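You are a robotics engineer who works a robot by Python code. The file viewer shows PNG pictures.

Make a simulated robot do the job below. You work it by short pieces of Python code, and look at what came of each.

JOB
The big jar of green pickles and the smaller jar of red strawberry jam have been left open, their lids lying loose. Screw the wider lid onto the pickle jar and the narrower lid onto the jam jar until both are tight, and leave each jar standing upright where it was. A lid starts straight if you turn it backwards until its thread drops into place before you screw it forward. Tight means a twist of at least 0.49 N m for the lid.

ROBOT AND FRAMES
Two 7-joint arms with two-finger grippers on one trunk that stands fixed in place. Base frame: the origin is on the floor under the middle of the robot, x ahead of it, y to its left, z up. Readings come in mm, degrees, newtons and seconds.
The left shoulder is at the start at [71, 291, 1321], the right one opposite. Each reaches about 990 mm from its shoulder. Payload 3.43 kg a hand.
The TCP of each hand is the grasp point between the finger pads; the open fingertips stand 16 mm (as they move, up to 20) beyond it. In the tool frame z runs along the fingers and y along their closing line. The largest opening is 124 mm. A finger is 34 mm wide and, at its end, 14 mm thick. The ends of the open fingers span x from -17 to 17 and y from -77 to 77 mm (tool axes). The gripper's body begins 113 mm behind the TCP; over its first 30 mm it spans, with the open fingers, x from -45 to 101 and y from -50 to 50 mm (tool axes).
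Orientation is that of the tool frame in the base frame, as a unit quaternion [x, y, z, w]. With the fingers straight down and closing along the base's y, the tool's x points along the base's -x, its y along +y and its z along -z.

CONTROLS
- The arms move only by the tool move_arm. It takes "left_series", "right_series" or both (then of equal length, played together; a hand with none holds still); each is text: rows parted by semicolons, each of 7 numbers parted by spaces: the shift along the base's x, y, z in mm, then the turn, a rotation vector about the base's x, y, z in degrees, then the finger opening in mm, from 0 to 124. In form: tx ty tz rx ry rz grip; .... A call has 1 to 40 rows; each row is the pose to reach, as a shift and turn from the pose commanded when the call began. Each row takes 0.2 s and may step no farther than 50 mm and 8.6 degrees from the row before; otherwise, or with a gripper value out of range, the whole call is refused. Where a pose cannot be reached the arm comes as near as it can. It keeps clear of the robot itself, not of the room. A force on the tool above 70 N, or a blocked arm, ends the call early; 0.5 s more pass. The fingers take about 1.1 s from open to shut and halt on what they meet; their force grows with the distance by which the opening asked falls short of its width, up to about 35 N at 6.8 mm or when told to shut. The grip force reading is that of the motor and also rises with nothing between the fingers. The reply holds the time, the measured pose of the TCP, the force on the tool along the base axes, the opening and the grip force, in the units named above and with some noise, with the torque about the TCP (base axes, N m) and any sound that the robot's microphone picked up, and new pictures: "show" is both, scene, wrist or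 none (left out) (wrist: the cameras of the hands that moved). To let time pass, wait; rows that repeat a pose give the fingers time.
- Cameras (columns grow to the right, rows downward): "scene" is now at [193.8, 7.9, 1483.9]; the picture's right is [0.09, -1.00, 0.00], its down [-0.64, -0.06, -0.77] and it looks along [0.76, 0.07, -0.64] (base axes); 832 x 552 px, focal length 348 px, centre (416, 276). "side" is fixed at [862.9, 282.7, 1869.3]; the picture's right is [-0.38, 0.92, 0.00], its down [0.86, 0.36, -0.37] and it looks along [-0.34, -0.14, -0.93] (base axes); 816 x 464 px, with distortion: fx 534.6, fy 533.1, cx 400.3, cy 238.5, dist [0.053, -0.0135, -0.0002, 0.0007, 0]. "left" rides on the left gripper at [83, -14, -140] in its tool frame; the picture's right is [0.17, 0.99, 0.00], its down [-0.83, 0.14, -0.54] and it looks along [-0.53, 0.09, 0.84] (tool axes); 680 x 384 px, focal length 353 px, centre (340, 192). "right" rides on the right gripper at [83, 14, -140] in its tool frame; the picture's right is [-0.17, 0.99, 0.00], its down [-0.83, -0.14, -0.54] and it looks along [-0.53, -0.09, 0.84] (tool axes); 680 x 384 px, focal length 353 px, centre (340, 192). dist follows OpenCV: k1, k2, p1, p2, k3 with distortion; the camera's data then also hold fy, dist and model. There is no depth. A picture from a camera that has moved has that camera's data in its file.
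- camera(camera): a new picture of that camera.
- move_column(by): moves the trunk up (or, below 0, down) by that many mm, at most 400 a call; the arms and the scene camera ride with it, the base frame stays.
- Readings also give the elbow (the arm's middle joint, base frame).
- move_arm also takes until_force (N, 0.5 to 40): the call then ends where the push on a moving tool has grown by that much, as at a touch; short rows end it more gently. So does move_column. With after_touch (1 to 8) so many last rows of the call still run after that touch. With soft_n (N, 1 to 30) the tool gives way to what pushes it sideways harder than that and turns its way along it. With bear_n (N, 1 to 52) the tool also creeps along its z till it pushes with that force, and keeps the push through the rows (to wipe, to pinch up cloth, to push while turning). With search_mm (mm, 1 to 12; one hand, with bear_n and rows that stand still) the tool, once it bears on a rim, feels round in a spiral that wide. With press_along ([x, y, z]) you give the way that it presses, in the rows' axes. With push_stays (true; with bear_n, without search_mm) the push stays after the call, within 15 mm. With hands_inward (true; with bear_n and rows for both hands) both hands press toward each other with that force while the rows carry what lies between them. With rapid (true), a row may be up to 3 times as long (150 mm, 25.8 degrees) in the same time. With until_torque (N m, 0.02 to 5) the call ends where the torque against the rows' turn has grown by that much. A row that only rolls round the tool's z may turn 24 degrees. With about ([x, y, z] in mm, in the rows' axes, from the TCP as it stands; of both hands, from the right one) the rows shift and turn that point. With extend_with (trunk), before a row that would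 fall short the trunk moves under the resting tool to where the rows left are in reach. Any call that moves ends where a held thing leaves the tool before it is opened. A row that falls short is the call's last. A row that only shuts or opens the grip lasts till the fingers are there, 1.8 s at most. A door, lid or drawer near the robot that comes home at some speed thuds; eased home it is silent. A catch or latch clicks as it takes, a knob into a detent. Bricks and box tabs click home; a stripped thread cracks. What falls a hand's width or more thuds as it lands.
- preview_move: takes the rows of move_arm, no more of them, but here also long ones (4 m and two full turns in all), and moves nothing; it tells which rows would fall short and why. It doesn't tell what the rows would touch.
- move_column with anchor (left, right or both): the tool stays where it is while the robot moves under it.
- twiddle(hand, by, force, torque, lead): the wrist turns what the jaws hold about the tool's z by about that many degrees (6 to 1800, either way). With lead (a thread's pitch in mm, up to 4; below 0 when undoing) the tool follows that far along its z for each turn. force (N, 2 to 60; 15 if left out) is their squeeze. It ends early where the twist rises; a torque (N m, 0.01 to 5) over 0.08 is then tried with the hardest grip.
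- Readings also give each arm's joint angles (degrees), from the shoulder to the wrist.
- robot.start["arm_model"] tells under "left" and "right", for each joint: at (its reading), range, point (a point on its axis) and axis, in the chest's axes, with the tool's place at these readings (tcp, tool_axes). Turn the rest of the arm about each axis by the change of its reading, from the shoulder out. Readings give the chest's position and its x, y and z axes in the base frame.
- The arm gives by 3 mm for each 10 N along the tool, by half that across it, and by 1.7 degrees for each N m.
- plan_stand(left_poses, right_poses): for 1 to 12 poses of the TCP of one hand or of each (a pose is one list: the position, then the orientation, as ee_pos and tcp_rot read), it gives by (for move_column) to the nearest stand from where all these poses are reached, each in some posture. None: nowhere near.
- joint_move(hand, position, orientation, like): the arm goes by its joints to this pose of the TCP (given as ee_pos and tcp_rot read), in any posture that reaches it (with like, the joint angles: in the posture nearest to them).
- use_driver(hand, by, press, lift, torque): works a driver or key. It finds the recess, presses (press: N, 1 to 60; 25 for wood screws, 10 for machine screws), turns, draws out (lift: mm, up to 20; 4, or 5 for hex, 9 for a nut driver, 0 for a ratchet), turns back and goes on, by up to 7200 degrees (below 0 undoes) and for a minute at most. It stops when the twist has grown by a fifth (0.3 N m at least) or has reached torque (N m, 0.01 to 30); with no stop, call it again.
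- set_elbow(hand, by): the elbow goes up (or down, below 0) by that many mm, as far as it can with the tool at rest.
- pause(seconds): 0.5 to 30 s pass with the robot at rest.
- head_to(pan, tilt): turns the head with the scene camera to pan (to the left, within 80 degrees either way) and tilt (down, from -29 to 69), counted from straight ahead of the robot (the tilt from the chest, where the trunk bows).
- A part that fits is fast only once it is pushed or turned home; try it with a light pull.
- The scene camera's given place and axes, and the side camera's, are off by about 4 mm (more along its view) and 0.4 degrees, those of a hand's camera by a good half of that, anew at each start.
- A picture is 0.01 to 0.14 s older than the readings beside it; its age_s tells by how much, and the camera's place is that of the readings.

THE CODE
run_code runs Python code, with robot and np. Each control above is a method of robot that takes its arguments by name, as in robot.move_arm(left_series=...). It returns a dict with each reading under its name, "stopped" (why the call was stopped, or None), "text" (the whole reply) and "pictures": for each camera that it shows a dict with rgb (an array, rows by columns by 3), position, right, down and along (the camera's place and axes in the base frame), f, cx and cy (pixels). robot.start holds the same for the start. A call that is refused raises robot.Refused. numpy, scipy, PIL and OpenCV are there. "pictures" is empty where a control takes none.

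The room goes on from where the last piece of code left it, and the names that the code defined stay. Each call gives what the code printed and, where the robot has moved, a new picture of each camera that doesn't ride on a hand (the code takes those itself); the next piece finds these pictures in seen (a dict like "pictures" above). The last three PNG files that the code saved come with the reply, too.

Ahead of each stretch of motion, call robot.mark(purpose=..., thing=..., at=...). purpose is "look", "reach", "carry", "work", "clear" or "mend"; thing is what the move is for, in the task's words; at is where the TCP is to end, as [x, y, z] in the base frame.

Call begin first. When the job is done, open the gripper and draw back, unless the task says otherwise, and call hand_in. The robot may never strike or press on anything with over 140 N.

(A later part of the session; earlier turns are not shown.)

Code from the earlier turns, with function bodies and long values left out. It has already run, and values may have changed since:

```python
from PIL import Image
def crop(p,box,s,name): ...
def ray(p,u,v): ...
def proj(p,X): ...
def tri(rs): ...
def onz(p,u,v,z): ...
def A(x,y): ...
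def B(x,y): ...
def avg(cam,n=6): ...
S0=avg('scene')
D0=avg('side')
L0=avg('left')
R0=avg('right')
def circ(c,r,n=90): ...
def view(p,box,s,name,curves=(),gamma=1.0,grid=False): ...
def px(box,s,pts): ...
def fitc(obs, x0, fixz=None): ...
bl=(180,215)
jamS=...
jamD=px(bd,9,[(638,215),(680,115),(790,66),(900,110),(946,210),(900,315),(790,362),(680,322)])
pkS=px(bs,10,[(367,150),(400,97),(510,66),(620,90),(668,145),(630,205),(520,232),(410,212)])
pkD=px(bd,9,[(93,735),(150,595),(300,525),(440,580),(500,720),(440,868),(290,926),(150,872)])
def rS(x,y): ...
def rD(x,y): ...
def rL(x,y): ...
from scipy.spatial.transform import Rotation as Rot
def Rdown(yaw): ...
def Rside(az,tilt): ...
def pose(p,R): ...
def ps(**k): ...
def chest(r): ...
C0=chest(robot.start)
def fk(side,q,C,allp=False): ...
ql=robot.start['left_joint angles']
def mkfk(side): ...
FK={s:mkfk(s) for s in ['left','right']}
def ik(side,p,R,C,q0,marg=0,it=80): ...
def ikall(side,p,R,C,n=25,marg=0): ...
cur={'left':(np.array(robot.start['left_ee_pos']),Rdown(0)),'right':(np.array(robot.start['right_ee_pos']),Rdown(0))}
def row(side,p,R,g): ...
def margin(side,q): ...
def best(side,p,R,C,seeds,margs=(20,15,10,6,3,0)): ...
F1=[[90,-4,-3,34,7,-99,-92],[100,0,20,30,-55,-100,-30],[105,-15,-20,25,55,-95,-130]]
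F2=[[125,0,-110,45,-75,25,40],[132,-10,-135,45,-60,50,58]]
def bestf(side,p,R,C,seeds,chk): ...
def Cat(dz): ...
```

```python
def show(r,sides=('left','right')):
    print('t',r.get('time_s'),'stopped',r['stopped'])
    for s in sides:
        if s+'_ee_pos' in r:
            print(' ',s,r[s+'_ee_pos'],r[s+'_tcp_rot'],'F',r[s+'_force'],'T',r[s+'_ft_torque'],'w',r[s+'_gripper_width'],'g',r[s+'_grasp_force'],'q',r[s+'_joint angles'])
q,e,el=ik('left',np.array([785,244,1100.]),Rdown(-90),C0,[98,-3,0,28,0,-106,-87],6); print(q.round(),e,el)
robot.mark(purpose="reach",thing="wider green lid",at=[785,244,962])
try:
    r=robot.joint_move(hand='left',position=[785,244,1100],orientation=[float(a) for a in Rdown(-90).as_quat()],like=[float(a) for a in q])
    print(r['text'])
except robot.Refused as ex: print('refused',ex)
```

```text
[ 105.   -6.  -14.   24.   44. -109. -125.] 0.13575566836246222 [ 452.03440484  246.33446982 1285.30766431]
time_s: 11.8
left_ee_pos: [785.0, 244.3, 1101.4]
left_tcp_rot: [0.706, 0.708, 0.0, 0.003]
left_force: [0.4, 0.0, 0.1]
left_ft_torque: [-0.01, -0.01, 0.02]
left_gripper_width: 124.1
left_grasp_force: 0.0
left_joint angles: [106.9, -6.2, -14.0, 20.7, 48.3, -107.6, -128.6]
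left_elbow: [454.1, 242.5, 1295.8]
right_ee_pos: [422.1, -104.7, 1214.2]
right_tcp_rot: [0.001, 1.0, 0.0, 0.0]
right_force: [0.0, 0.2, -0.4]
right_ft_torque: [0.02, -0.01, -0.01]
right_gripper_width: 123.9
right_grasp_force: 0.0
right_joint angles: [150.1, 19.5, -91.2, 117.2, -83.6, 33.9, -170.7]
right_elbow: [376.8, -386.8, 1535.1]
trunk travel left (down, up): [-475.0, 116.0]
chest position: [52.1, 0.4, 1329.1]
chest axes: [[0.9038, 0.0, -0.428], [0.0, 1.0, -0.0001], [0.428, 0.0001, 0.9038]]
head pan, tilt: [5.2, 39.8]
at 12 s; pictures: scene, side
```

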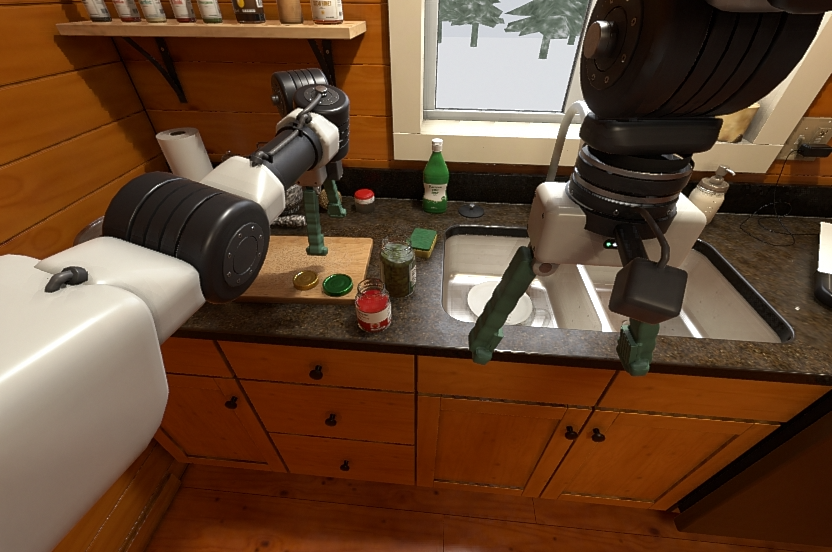

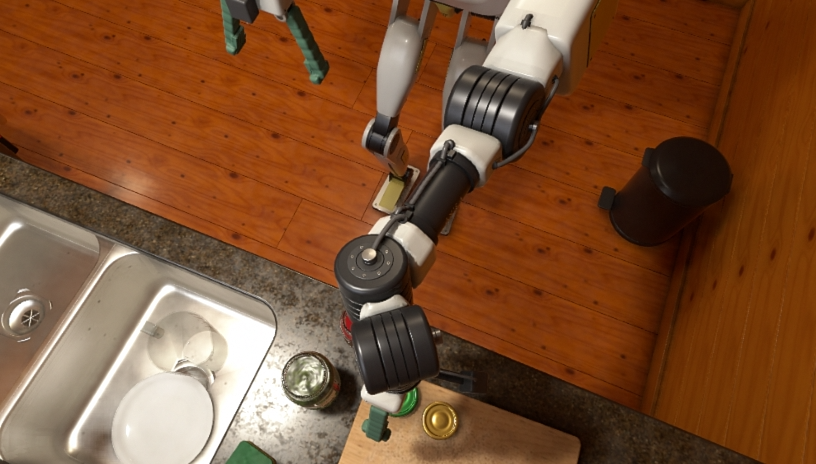

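```python
cur['left']=(np.array([785,244,1100.]),Rdown(-90))
L1=avg('left',4)
cv=[circ([706,146,1019],27.8),circ([821.3,109.7,1049.5],33),circ([784.8,243.5,955.5],34.5),circ([784.8,243.5,941],34.5),circ([794.5,322.6,955.5],29.5),circ([794.5,322.6,941],29.5)]
view(L1,(0,0,680,384),2,'a.png',cv,gamma=0.8)
def rows(side,wps):
    return '; '.join(row(side,p,R,g) for p,R,g in wps)
for W in [(755,50),(750,55),(765,65),(740,45)]:
    wp=[((785,244,1030),Rdown(-90),90),((785,244,962),Rdown(-90),90),((785,244,1030),Rdown(-90),60),((780,200,1080),Rdown(-110),60),((770,120,1085),Rdown(-130),60),((*W,1080),Rdown(-150),60),((*W,1055),Rdown(-150),60)]
    wp+=[((*W,1055),Rdown(y),60) for y in [-90,-30,30,90,150]]
    print(W,robot.preview_move(left_series=rows('left',wp))['text'])
```

```text
(755, 50) every row is in reach
(750, 55) every row is in reach
(765, 65) every row is in reach
(740, 45) every row is in reach
at 12 s; pictures: scene, side, a.png
```

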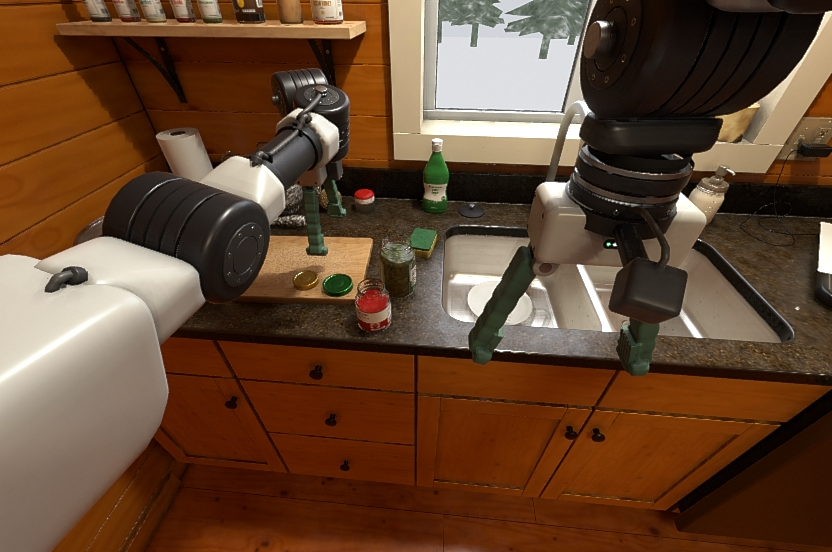

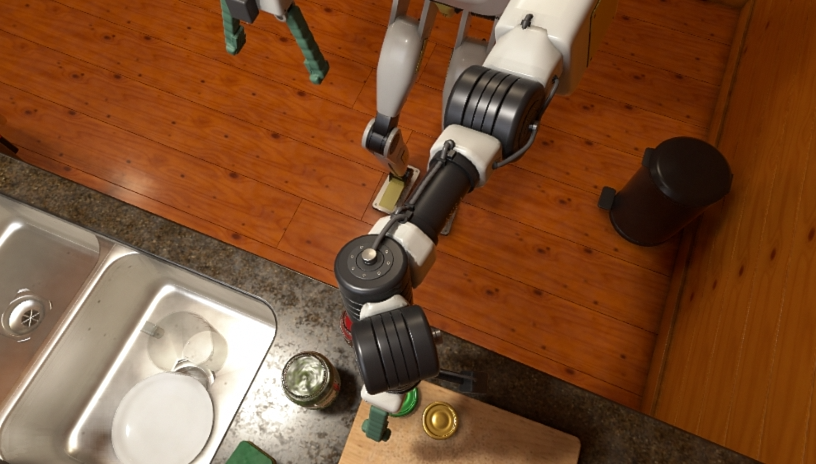

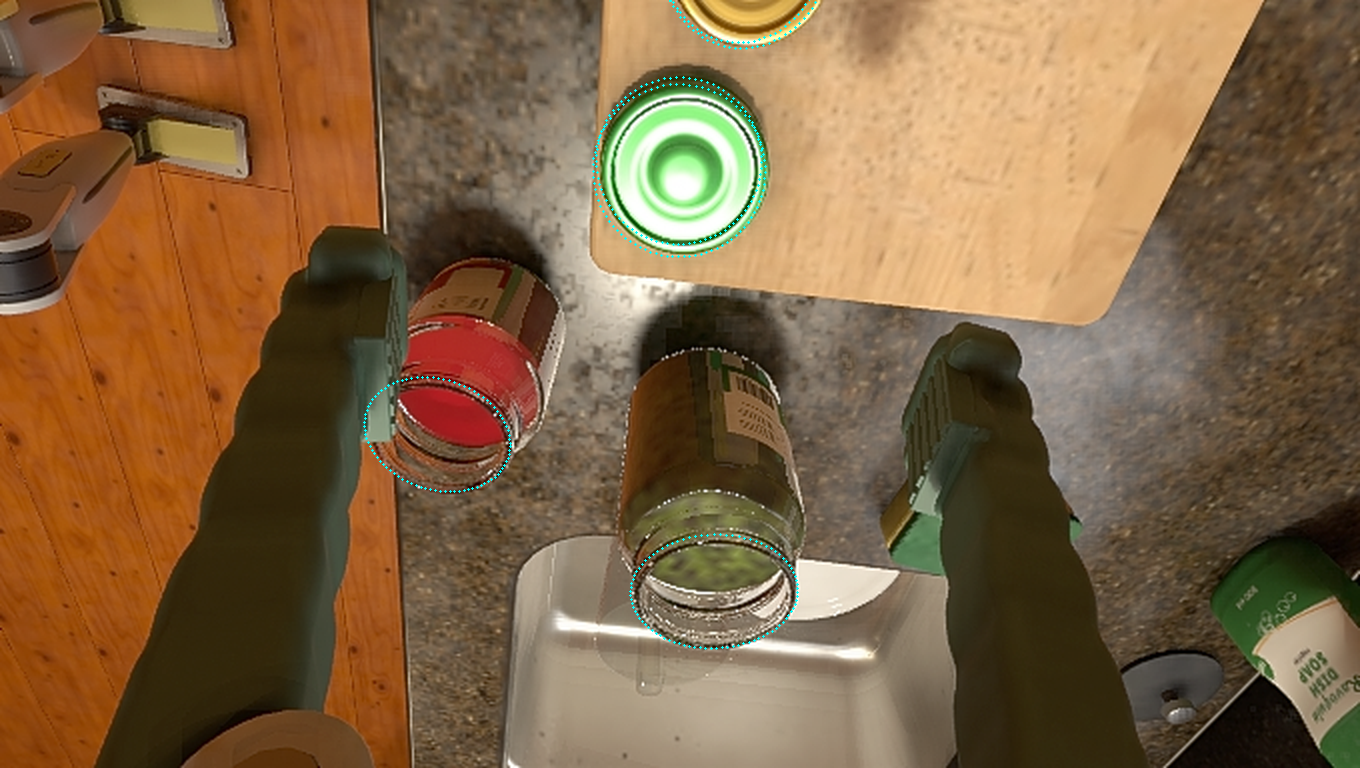

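```python
view(L1,(285,20,400,140),9,'a.png',gamma=1.0)
view(L1,(295,165,415,335),7,'b.png',gamma=0.8)
view(L1,(170,115,295,255),8,'c.png',gamma=0.8)
```

```text
at 12 s; pictures: a.png, b.png, c.png
```

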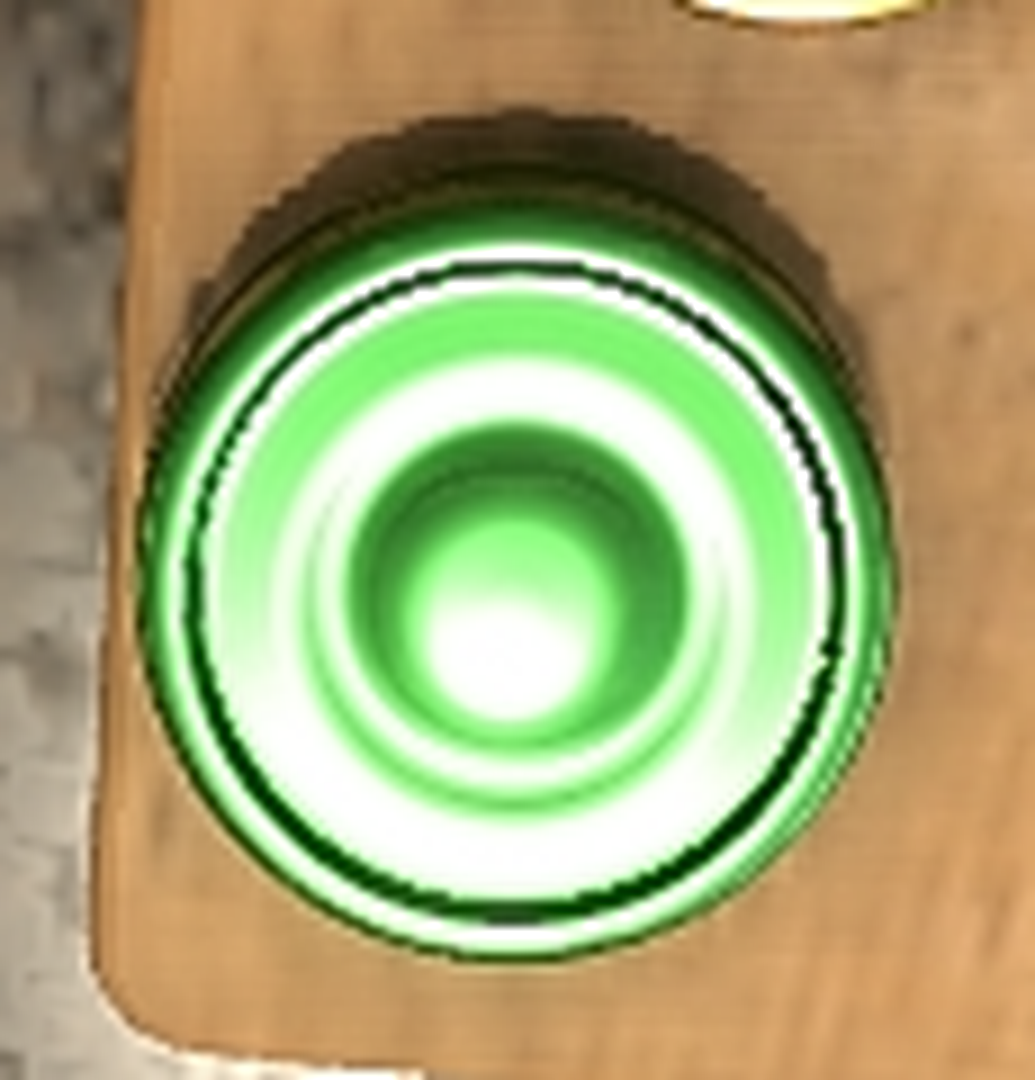

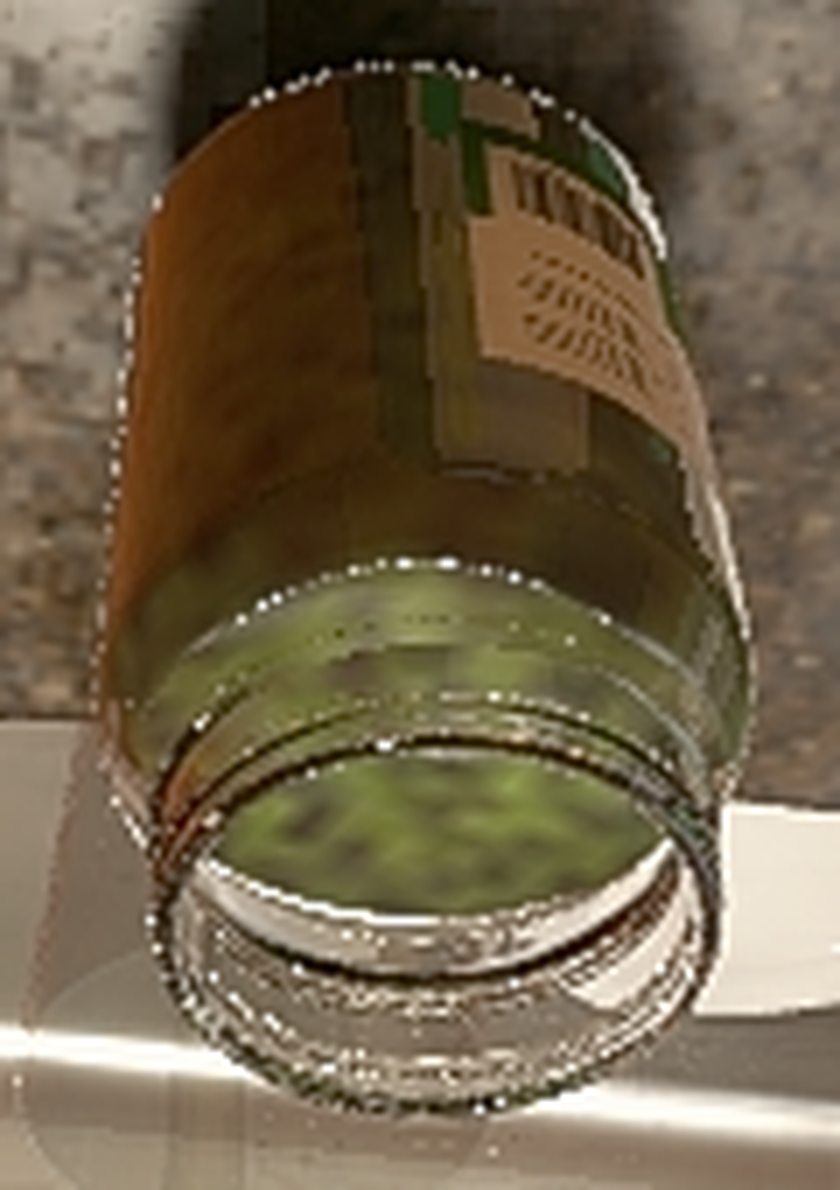

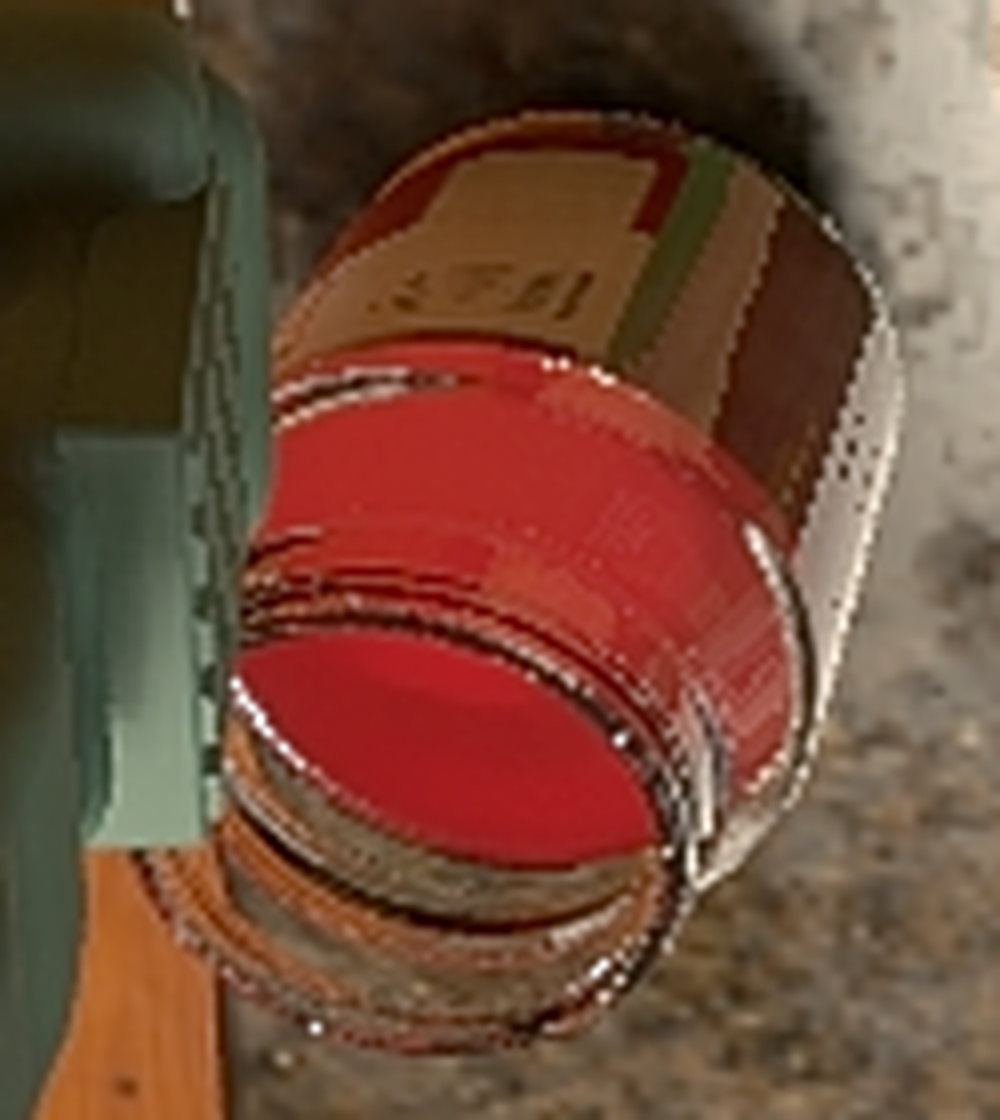

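```python
gL1=px((285,20),9,[(138,590),(165,735),(260,870),(380,942),(520,966),(680,930),(800,838),(875,715),(898,585),(860,425),(175,420)])
print('green outline',[fitc([(L1,gL1)],[785,245,953,35],z) for z in (950,953,956)])
gring=px((285,20),9,[(193,590),(290,355),(520,268),(740,355),(840,580),(745,815),(510,914),(290,825)])
print('green ring',[fitc([(L1,gring)],[785,245,953,30],z) for z in (953,956)])
gringL0=px(bl,9,[(250,405),(295,320),(410,290),(555,338),(620,440),(570,530),(450,561),(310,510)])
gringD=px((272,295),6,[(645,597),(678,522),(752,488),(826,520),(858,597),(826,672),(750,708),(678,672)])
print('ring multi',fitc([(L1,gring),(L0,gringL0)],[785,245,953,30]),fitc([(L1,gring),(L0,gringL0),(D0,gringD)],[785,245,953,30]))
pkL1=px((295,165),7,[(160,930),(200,845),(300,770),(440,741),(580,765),(680,830),(715,915),(670,1015),(560,1085),(430,1110),(300,1085),(195,1015)])
print('pk',fitc([(L1,pkL1),(S0,pkS),(D0,pkD)],[820,110,1050,35]),fitc([(L1,pkL1),(D0,pkD)],[820,110,1050,35]),fitc([(L1,pkL1)],[820,110,1050,35],1050))
jL1=px((170,115),8,[(250,632),(370,615),(520,655),(630,735),(684,850),(640,965),(540,1030),(420,1047),(300,1015),(195,945),(140,865)])
print('jam',fitc([(L1,jL1),(S0,jamS),(D0,jamD)],[706,146,1020,28]),fitc([(L1,jL1),(D0,jamD)],[706,146,1020,28]),fitc([(L1,jL1)],[706,146,1020,28],1019))
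pkb=px((295,165),7,[(158,200),(260,98),(375,66),(470,72),(545,98),(630,180),(662,255)])
print('pk base',[fitc([(L1,pkb)],[820,110,925,38],z) for z in (922,926,930)])
jb=px((170,115),8,[(370,195),(470,125),(570,108),(660,122),(760,170),(835,225),(890,320)])
print('jam base',[fitc([(L1,jb)],[706,146,925,35],z) for z in (922,926,930)])
print('sink',[onz(L1,u/2,v/2,920).round() for u,v in [(515,590),(530,555),(580,536),(700,545),(940,575),(505,760)]],'edge',[onz(L1,u/2,v/2,920).round() for u,v in [(378,50),(410,740)]])
```

```text
green outline [(array([787.3, 242.5, 950. ,  34.5]), np.float64(0.09)), (array([787.1, 243.4, 953. ,  34.1]), np.float64(0.09)), (array([786.9, 244.3, 956. ,  33.8]), np.float64(0.09))]
green ring [(array([786.9, 243.7, 953. ,  29.1]), np.float64(0.12)), (array([786.7, 244.5, 956. ,  28.7]), np.float64(0.12))]
ring multi (array([786.8, 242.9, 954.9,  29. ]), np.float64(0.96)) (array([785.9, 243.9, 956.2,  28.8]), np.float64(1.15))
pk (array([ 821.4,  109.3, 1049.8,   32. ]), np.float64(1.59)) (array([ 821.1,  111.8, 1052.2,   31.4]), np.float64(1.33)) (array([ 821.8,  109.1, 1050. ,   30.8]), np.float64(0.31))
jam (array([ 706.1,  145.6, 1018.9,   27.4]), np.float64(1.06)) (array([ 706.9,  147.2, 1021.5,   26.7]), np.float64(0.79)) (array([ 707.1,  144.9, 1019. ,   26.5]), np.float64(0.32))
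pk base [(array([821.5, 107.6, 922. ,  41.1]), np.float64(0.23)), (array([820.9, 110.4, 926. ,  40.6]), np.float64(0.22)), (array([820.2, 113.2, 930. ,  40.1]), np.float64(0.22))]
jam base [(array([706.4, 143.6, 922. ,  36.7]), np.float64(0.25)), (array([707.2, 145.9, 926. ,  36.2]), np.float64(0.25)), (array([708. , 148.2, 930. ,  35.8]), np.float64(0.25))]
sink [array([725., -55., 920.]), array([733., -20., 920.]), array([763.,   2., 920.]), array([838.,   6., 920.]), array([998.,   5., 920.]), array([ 726., -261.,  920.])] edge [array([656., 264., 920.]), array([ 650., -245.,  920.])]
at 12 s; pictures: none, as the robot has not moved
```

```python
from scipy.spatial.transform import Slerp
PK=np.array([821.3,110.]); JM=np.array([706.8,145.5]); W=np.array([750.,53.])
def ease(n,k=0.6):
    s=np.arange(1,n+1)/n; return (1-k)*s+k*(0.5-0.5*np.cos(np.pi*s))
def bez(pts,s):
    pts=[np.array(p,float) for p in pts]
    while len(pts)>1: pts=[(1-s)*a+s*b for a,b in zip(pts[:-1],pts[1:])]
    return pts[0]
def slerp(Ra,Rb,s): return Rot.from_rotvec(s*(Rb*Ra.inv()).as_rotvec())*Ra
def steps(side,wps):
    p,R=cur[side]; m=[0,0]
    for p1,R1,g in wps:
        m=[max(m[0],np.linalg.norm(np.array(p1)-p)),max(m[1],np.degrees((R1*R.inv()).magnitude()))]; p,R=np.array(p1),R1
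    return np.round(m,1)
grip={'left':124,'right':124}
def go(left=None,right=None,**k):
    a={}
    if left: a['left_series']=rows('left',left)
    if right: a['right_series']=rows('right',right)
    r=robot.move_arm(**a,**k)
    for s,w in (('left',left),('right',right)):
        if w:
            grip[s]=w[-1][2]
            if r['stopped'] is None and 'bear_n' not in k: cur[s]=(np.array(w[-1][0],float),w[-1][1])
            else: cur[s]=(np.array(r[s+'_ee_pos'],float),Rot.from_quat(r[s+'_tcp_rot']))
    return r
def handpts(p,R,g):
    o=g/2+15
    loc=[(x,y,z) for x in(-17,17) for y,z in[(o,18),(-o,18),(o,-5),(-o,-5),((o+50)/2,-60),(-(o+50)/2,-60)]]+[(x,y,z) for x in(-45,45) for y in(-55,55) for z in(-113,-160)]+[(105,y,z) for y in(-35,35) for z in(-113,-165)]+[(x,y,-250) for x in(-60,60) for y in(-60,60)]
    return np.array(p)+R.apply(loc)
RH=Rside(65,15); zt=RH.apply([0,0,1]); GP=np.array([*PK,980.])
pre=GP-85*zt
n=22
wr=[]
for s in ease(n,0.4):
    wr.append((bez([cur['right'][0],(600,-110,1150),GP-190*zt,pre],s),slerp(cur['right'][1],RH,min(1,s*1.03)),124-20*s))
print(steps('right',wr))
for p,R,g in wr:
    h=handpts(p,R,g); print(p.round(),'minz',h[:,2].min().round(),'djam',np.hypot(*(h[:,:2]-JM).T).min().round(),'dpk',np.hypot(*(h[:,:2]-PK).T).min().round(),'maxy',h[:,1].max().round())
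ext=[(GP,RH,104),(GP+[-10,-30,8],RH,70),((*W,988),RH,70),((*W,980),RH,70)]
print(robot.preview_move(right_series=rows('right',wr+ext))['text'])
```

```text
[27.8  7.4]
[ 438. -105. 1209.] minz 1187.0 djam 286.0 dpk 357.0 maxy -27.0
[ 455. -105. 1202.] minz 1177.0 djam 279.0 dpk 342.0 maxy -26.0
[ 474. -105. 1194.] minz 1165.0 djam 269.0 dpk 328.0 maxy -25.0
[ 495. -104. 1184.] minz 1152.0 djam 251.0 dpk 318.0 maxy -24.0
[ 517. -102. 1174.] minz 1137.0 djam 234.0 dpk 302.0 maxy -23.0
[ 540.  -99. 1162.] minz 1122.0 djam 218.0 dpk 278.0 maxy -22.0
[ 563.  -96. 1150.] minz 1106.0 djam 203.0 dpk 254.0 maxy -21.0
[ 587.  -91. 1136.] minz 1091.0 djam 189.0 dpk 232.0 maxy -19.0
[ 610.  -85. 1122.] minz 1075.0 djam 175.0 dpk 211.0 maxy -18.0
[ 633.  -79. 1108.] minz 1060.0 djam 166.0 dpk 192.0 maxy -17.0
[ 655.  -71. 1094.] minz 1045.0 djam 161.0 dpk 173.0 maxy -15.0
[ 676.  -62. 1081.] minz 1032.0 djam 160.0 dpk 155.0 maxy -13.0
[ 695.  -53. 1067.] minz 1021.0 djam 163.0 dpk 140.0 maxy -11.0
[ 712.  -43. 1055.] minz 1011.0 djam 168.0 dpk 128.0 maxy -9.0
[ 728.  -33. 1044.] minz 1002.0 djam 165.0 dpk 119.0 maxy -6.0
[ 741.  -22. 1034.] minz 996.0 djam 144.0 dpk 113.0 maxy 6.0
[ 753.  -11. 1026.] minz 991.0 djam 125.0 dpk 108.0 maxy 22.0
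[ 7.630e+02 -1.000e+00  1.019e+03] minz 987.0 djam 108.0 dpk 105.0 maxy 38.0
[ 771.    9. 1013.] minz 985.0 djam 94.0 dpk 102.0 maxy 52.0
[ 777.   19. 1008.] minz 984.0 djam 83.0 dpk 99.0 maxy 64.0
[ 783.   28. 1005.] minz 984.0 djam 74.0 dpk 96.0 maxy 76.0
[ 787.   36. 1002.] minz 981.0 djam 68.0 dpk 90.0 maxy 84.0
every row is in reach
at 12 s; pictures: scene, side
```

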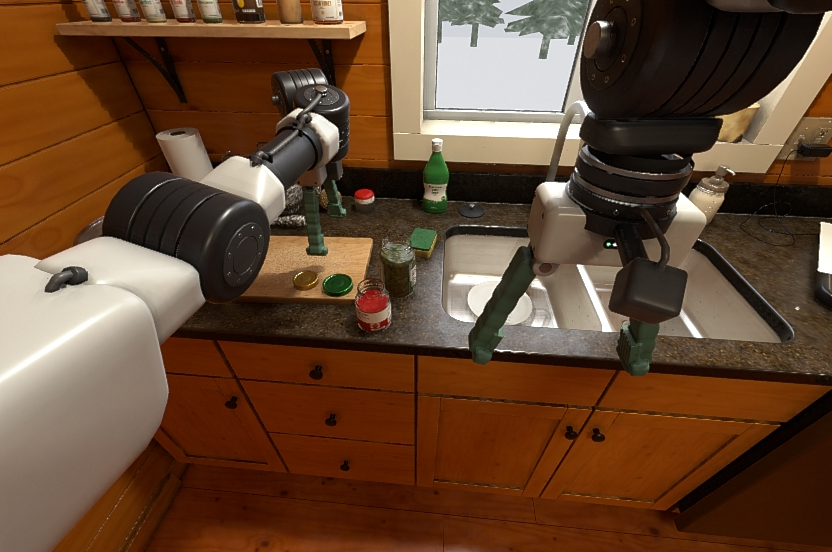

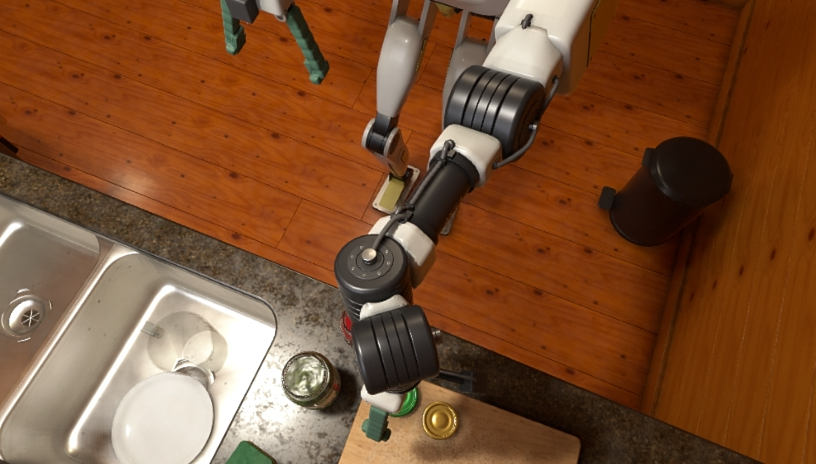

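```python
GL=np.array([786.3,243.7])
wl=[(bez([cur['left'][0],(*GL,988)],s),Rdown(-90),124-34*s) for s in ease(n)]
print(robot.preview_move(left_series=rows('left',wl),right_series=rows('right',wr))['text'])
robot.mark(purpose="reach",thing="pickle jar and wider green lid",at=[821,110,980])
r=go(wl,wr); show(r); print(r['chest position'])
L2=avg('left',4);R2=avg('right',4)
view(L2,(0,0,680,384),2,'a.png',[circ([*GL,955],34),circ([*GL,941],34),circ([794.5,322.6,955.5],29.5)],gamma=0.8)
view(R2,(0,0,680,384),2,'b.png',[circ([*PK,1050.5],31.5),circ([*PK,925],41),circ([*PK,1010],41),circ([*JM,1020],27),circ([*JM,925],36.5)],gamma=0.8)
```

```text
every row is in reach
t 16.9 stopped None
  left [786.3, 244.0, 988.3] [0.707, 0.707, 0.0, 0.001] F [0.1, 0.2, -0.5] T [0.03, 0.0, 0.01] w 89.8 g 0.0 q [99.0, -7.2, -4.7, 19.1, 41.1, -94.0, -122.7]
  right [785.8, 35.4, 1002.3] [0.667, 0.427, 0.515, -0.328] F [-0.2, -0.1, -0.6] T [0.01, 0.0, 0.0] w 104.4 g 0.1 q [86.8, 17.6, -72.5, 58.0, -20.0, 19.0, -126.1]
[52.1, 0.7, 1330.6]
at 17 s; pictures: scene, side, a.png, b.png
```

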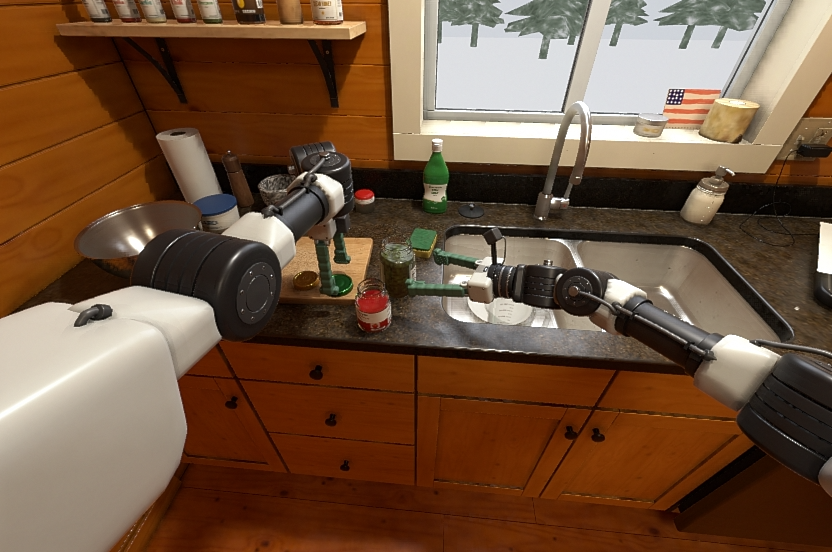

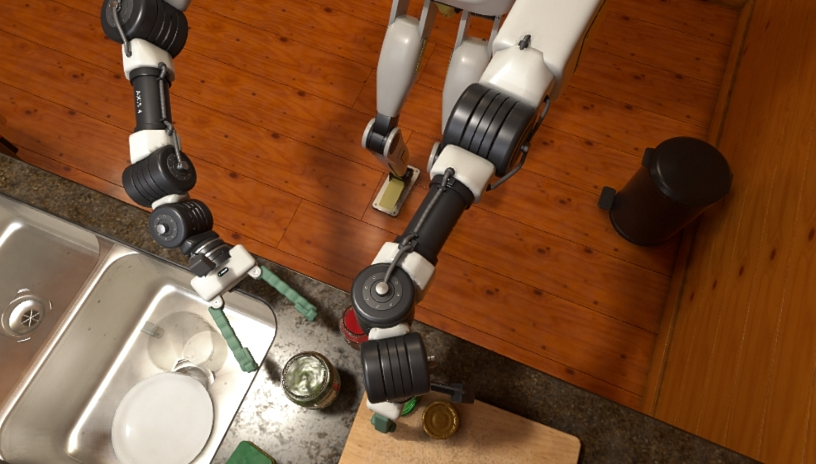

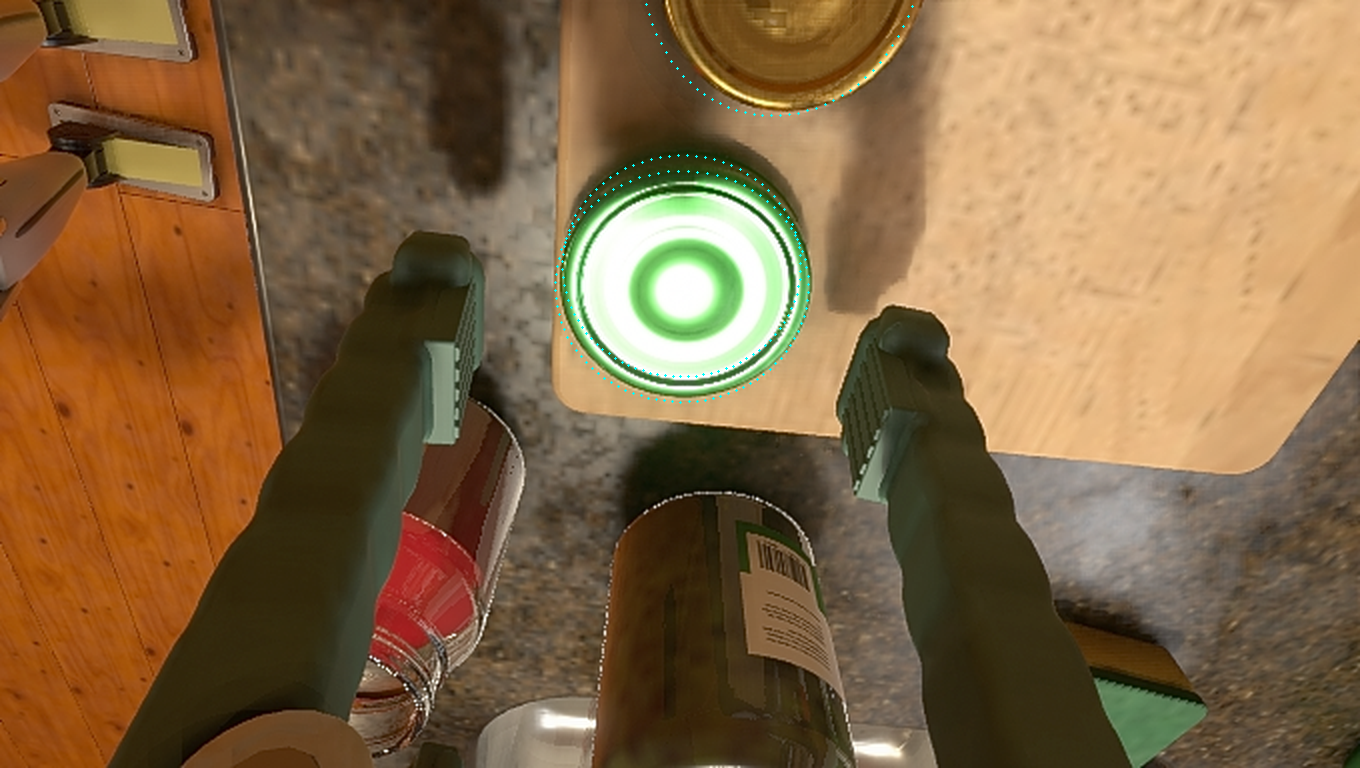

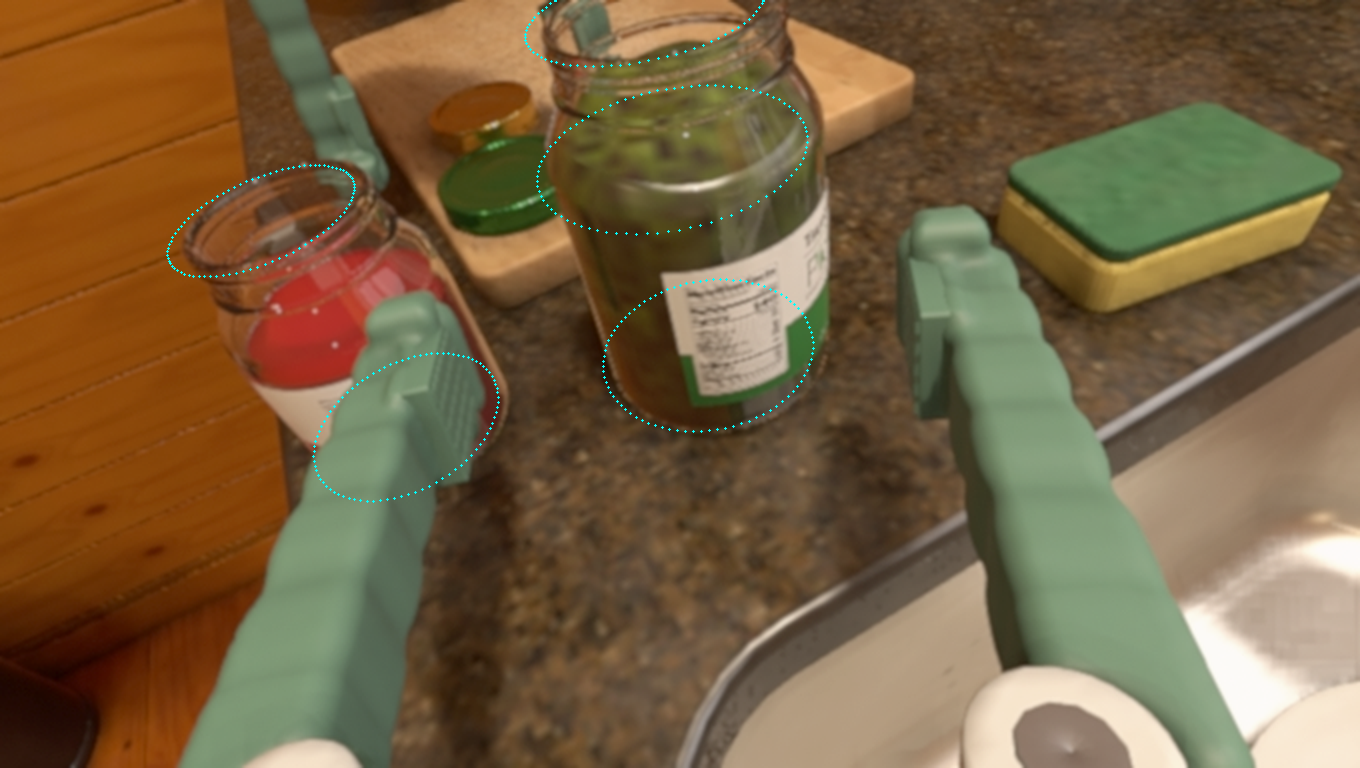

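```python
def tp(r,side): return np.array(r[side+'_ee_pos'],float),Rot.from_quat(r[side+'_tcp_rot'])
a=view(L2,(180,105,260,235),7,None,gamma=0.6); b=view(L2,(405,140,485,270),7,None,gamma=0.6)
im=Image.new('RGB',(1120,910)); im.paste(a,(0,0)); im.paste(b,(560,0)); im.save('a.png')
a=view(R2,(170,130,250,260),7,None,gamma=0.9); b=view(R2,(435,90,515,220),7,None,gamma=0.9)
im=Image.new('RGB',(1120,910)); im.paste(a,(0,0)); im.paste(b,(560,0)); im.save('b.png')
view(L2,(270,65,415,210),7,'c.png',gamma=1.0)
```

```text
at 17 s; pictures: a.png, b.png, c.png
```

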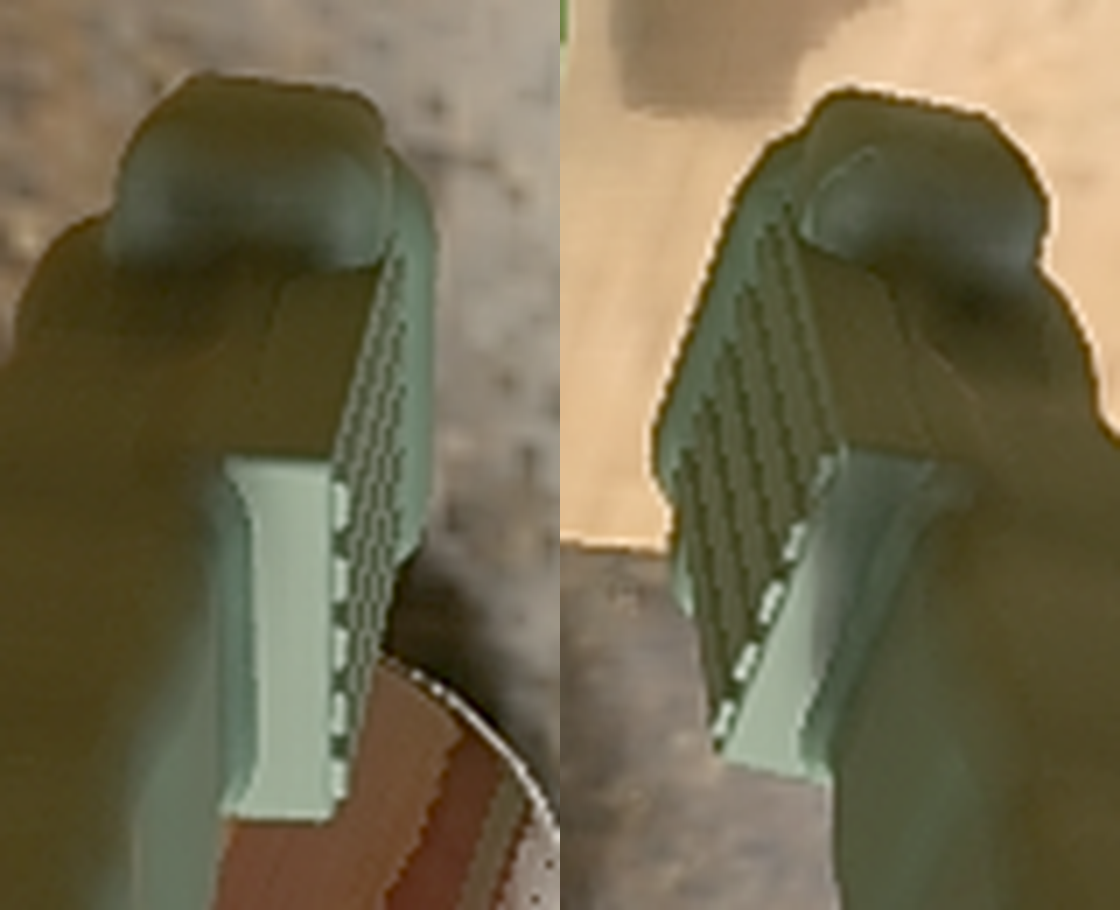

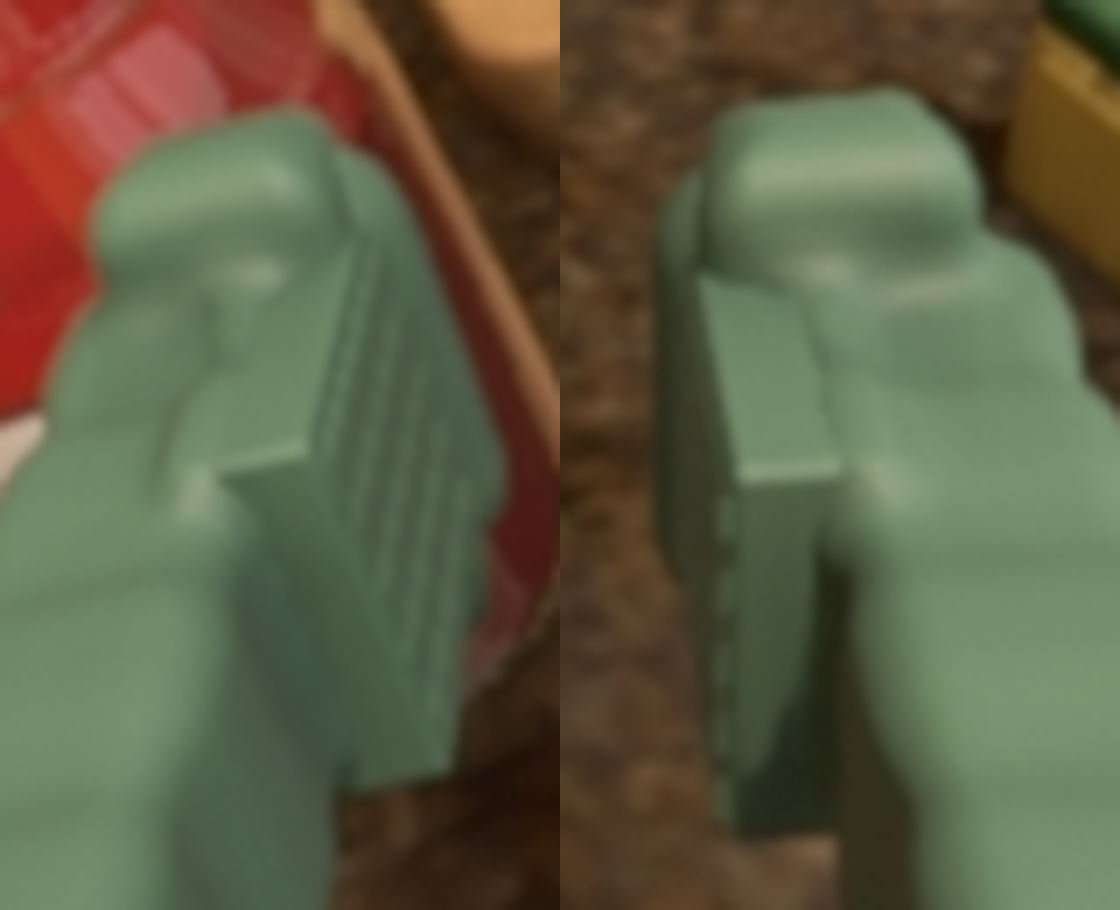

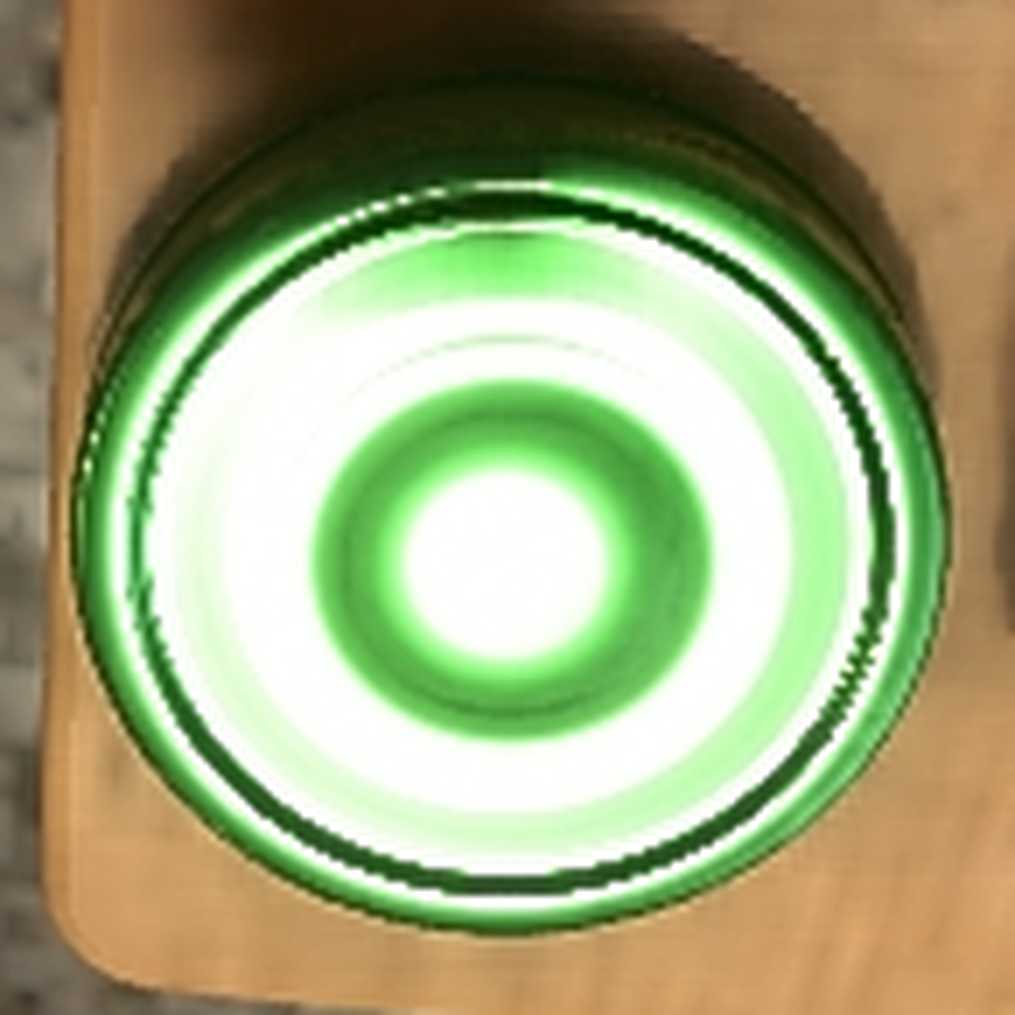

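```python
a=view(L1,(145,105,225,235),7,None,gamma=0.6); b=view(L1,(435,150,515,280),7,None,gamma=0.6)
im=Image.new('RGB',(1120,910)); im.paste(a,(0,0)); im.paste(b,(560,0)); im.save('a.png')
a=view(R0,(150,135,230,265),7,None,gamma=0.7); b=view(R0,(455,95,535,225),7,None,gamma=0.7)
im=Image.new('RGB',(1120,910)); im.paste(a,(0,0)); im.paste(b,(560,0)); im.save('b.png')
view(R2,(80,0,470,230),4,'c.png',gamma=0.7)
```

```text
at 17 s; pictures: a.png, b.png, c.png
```

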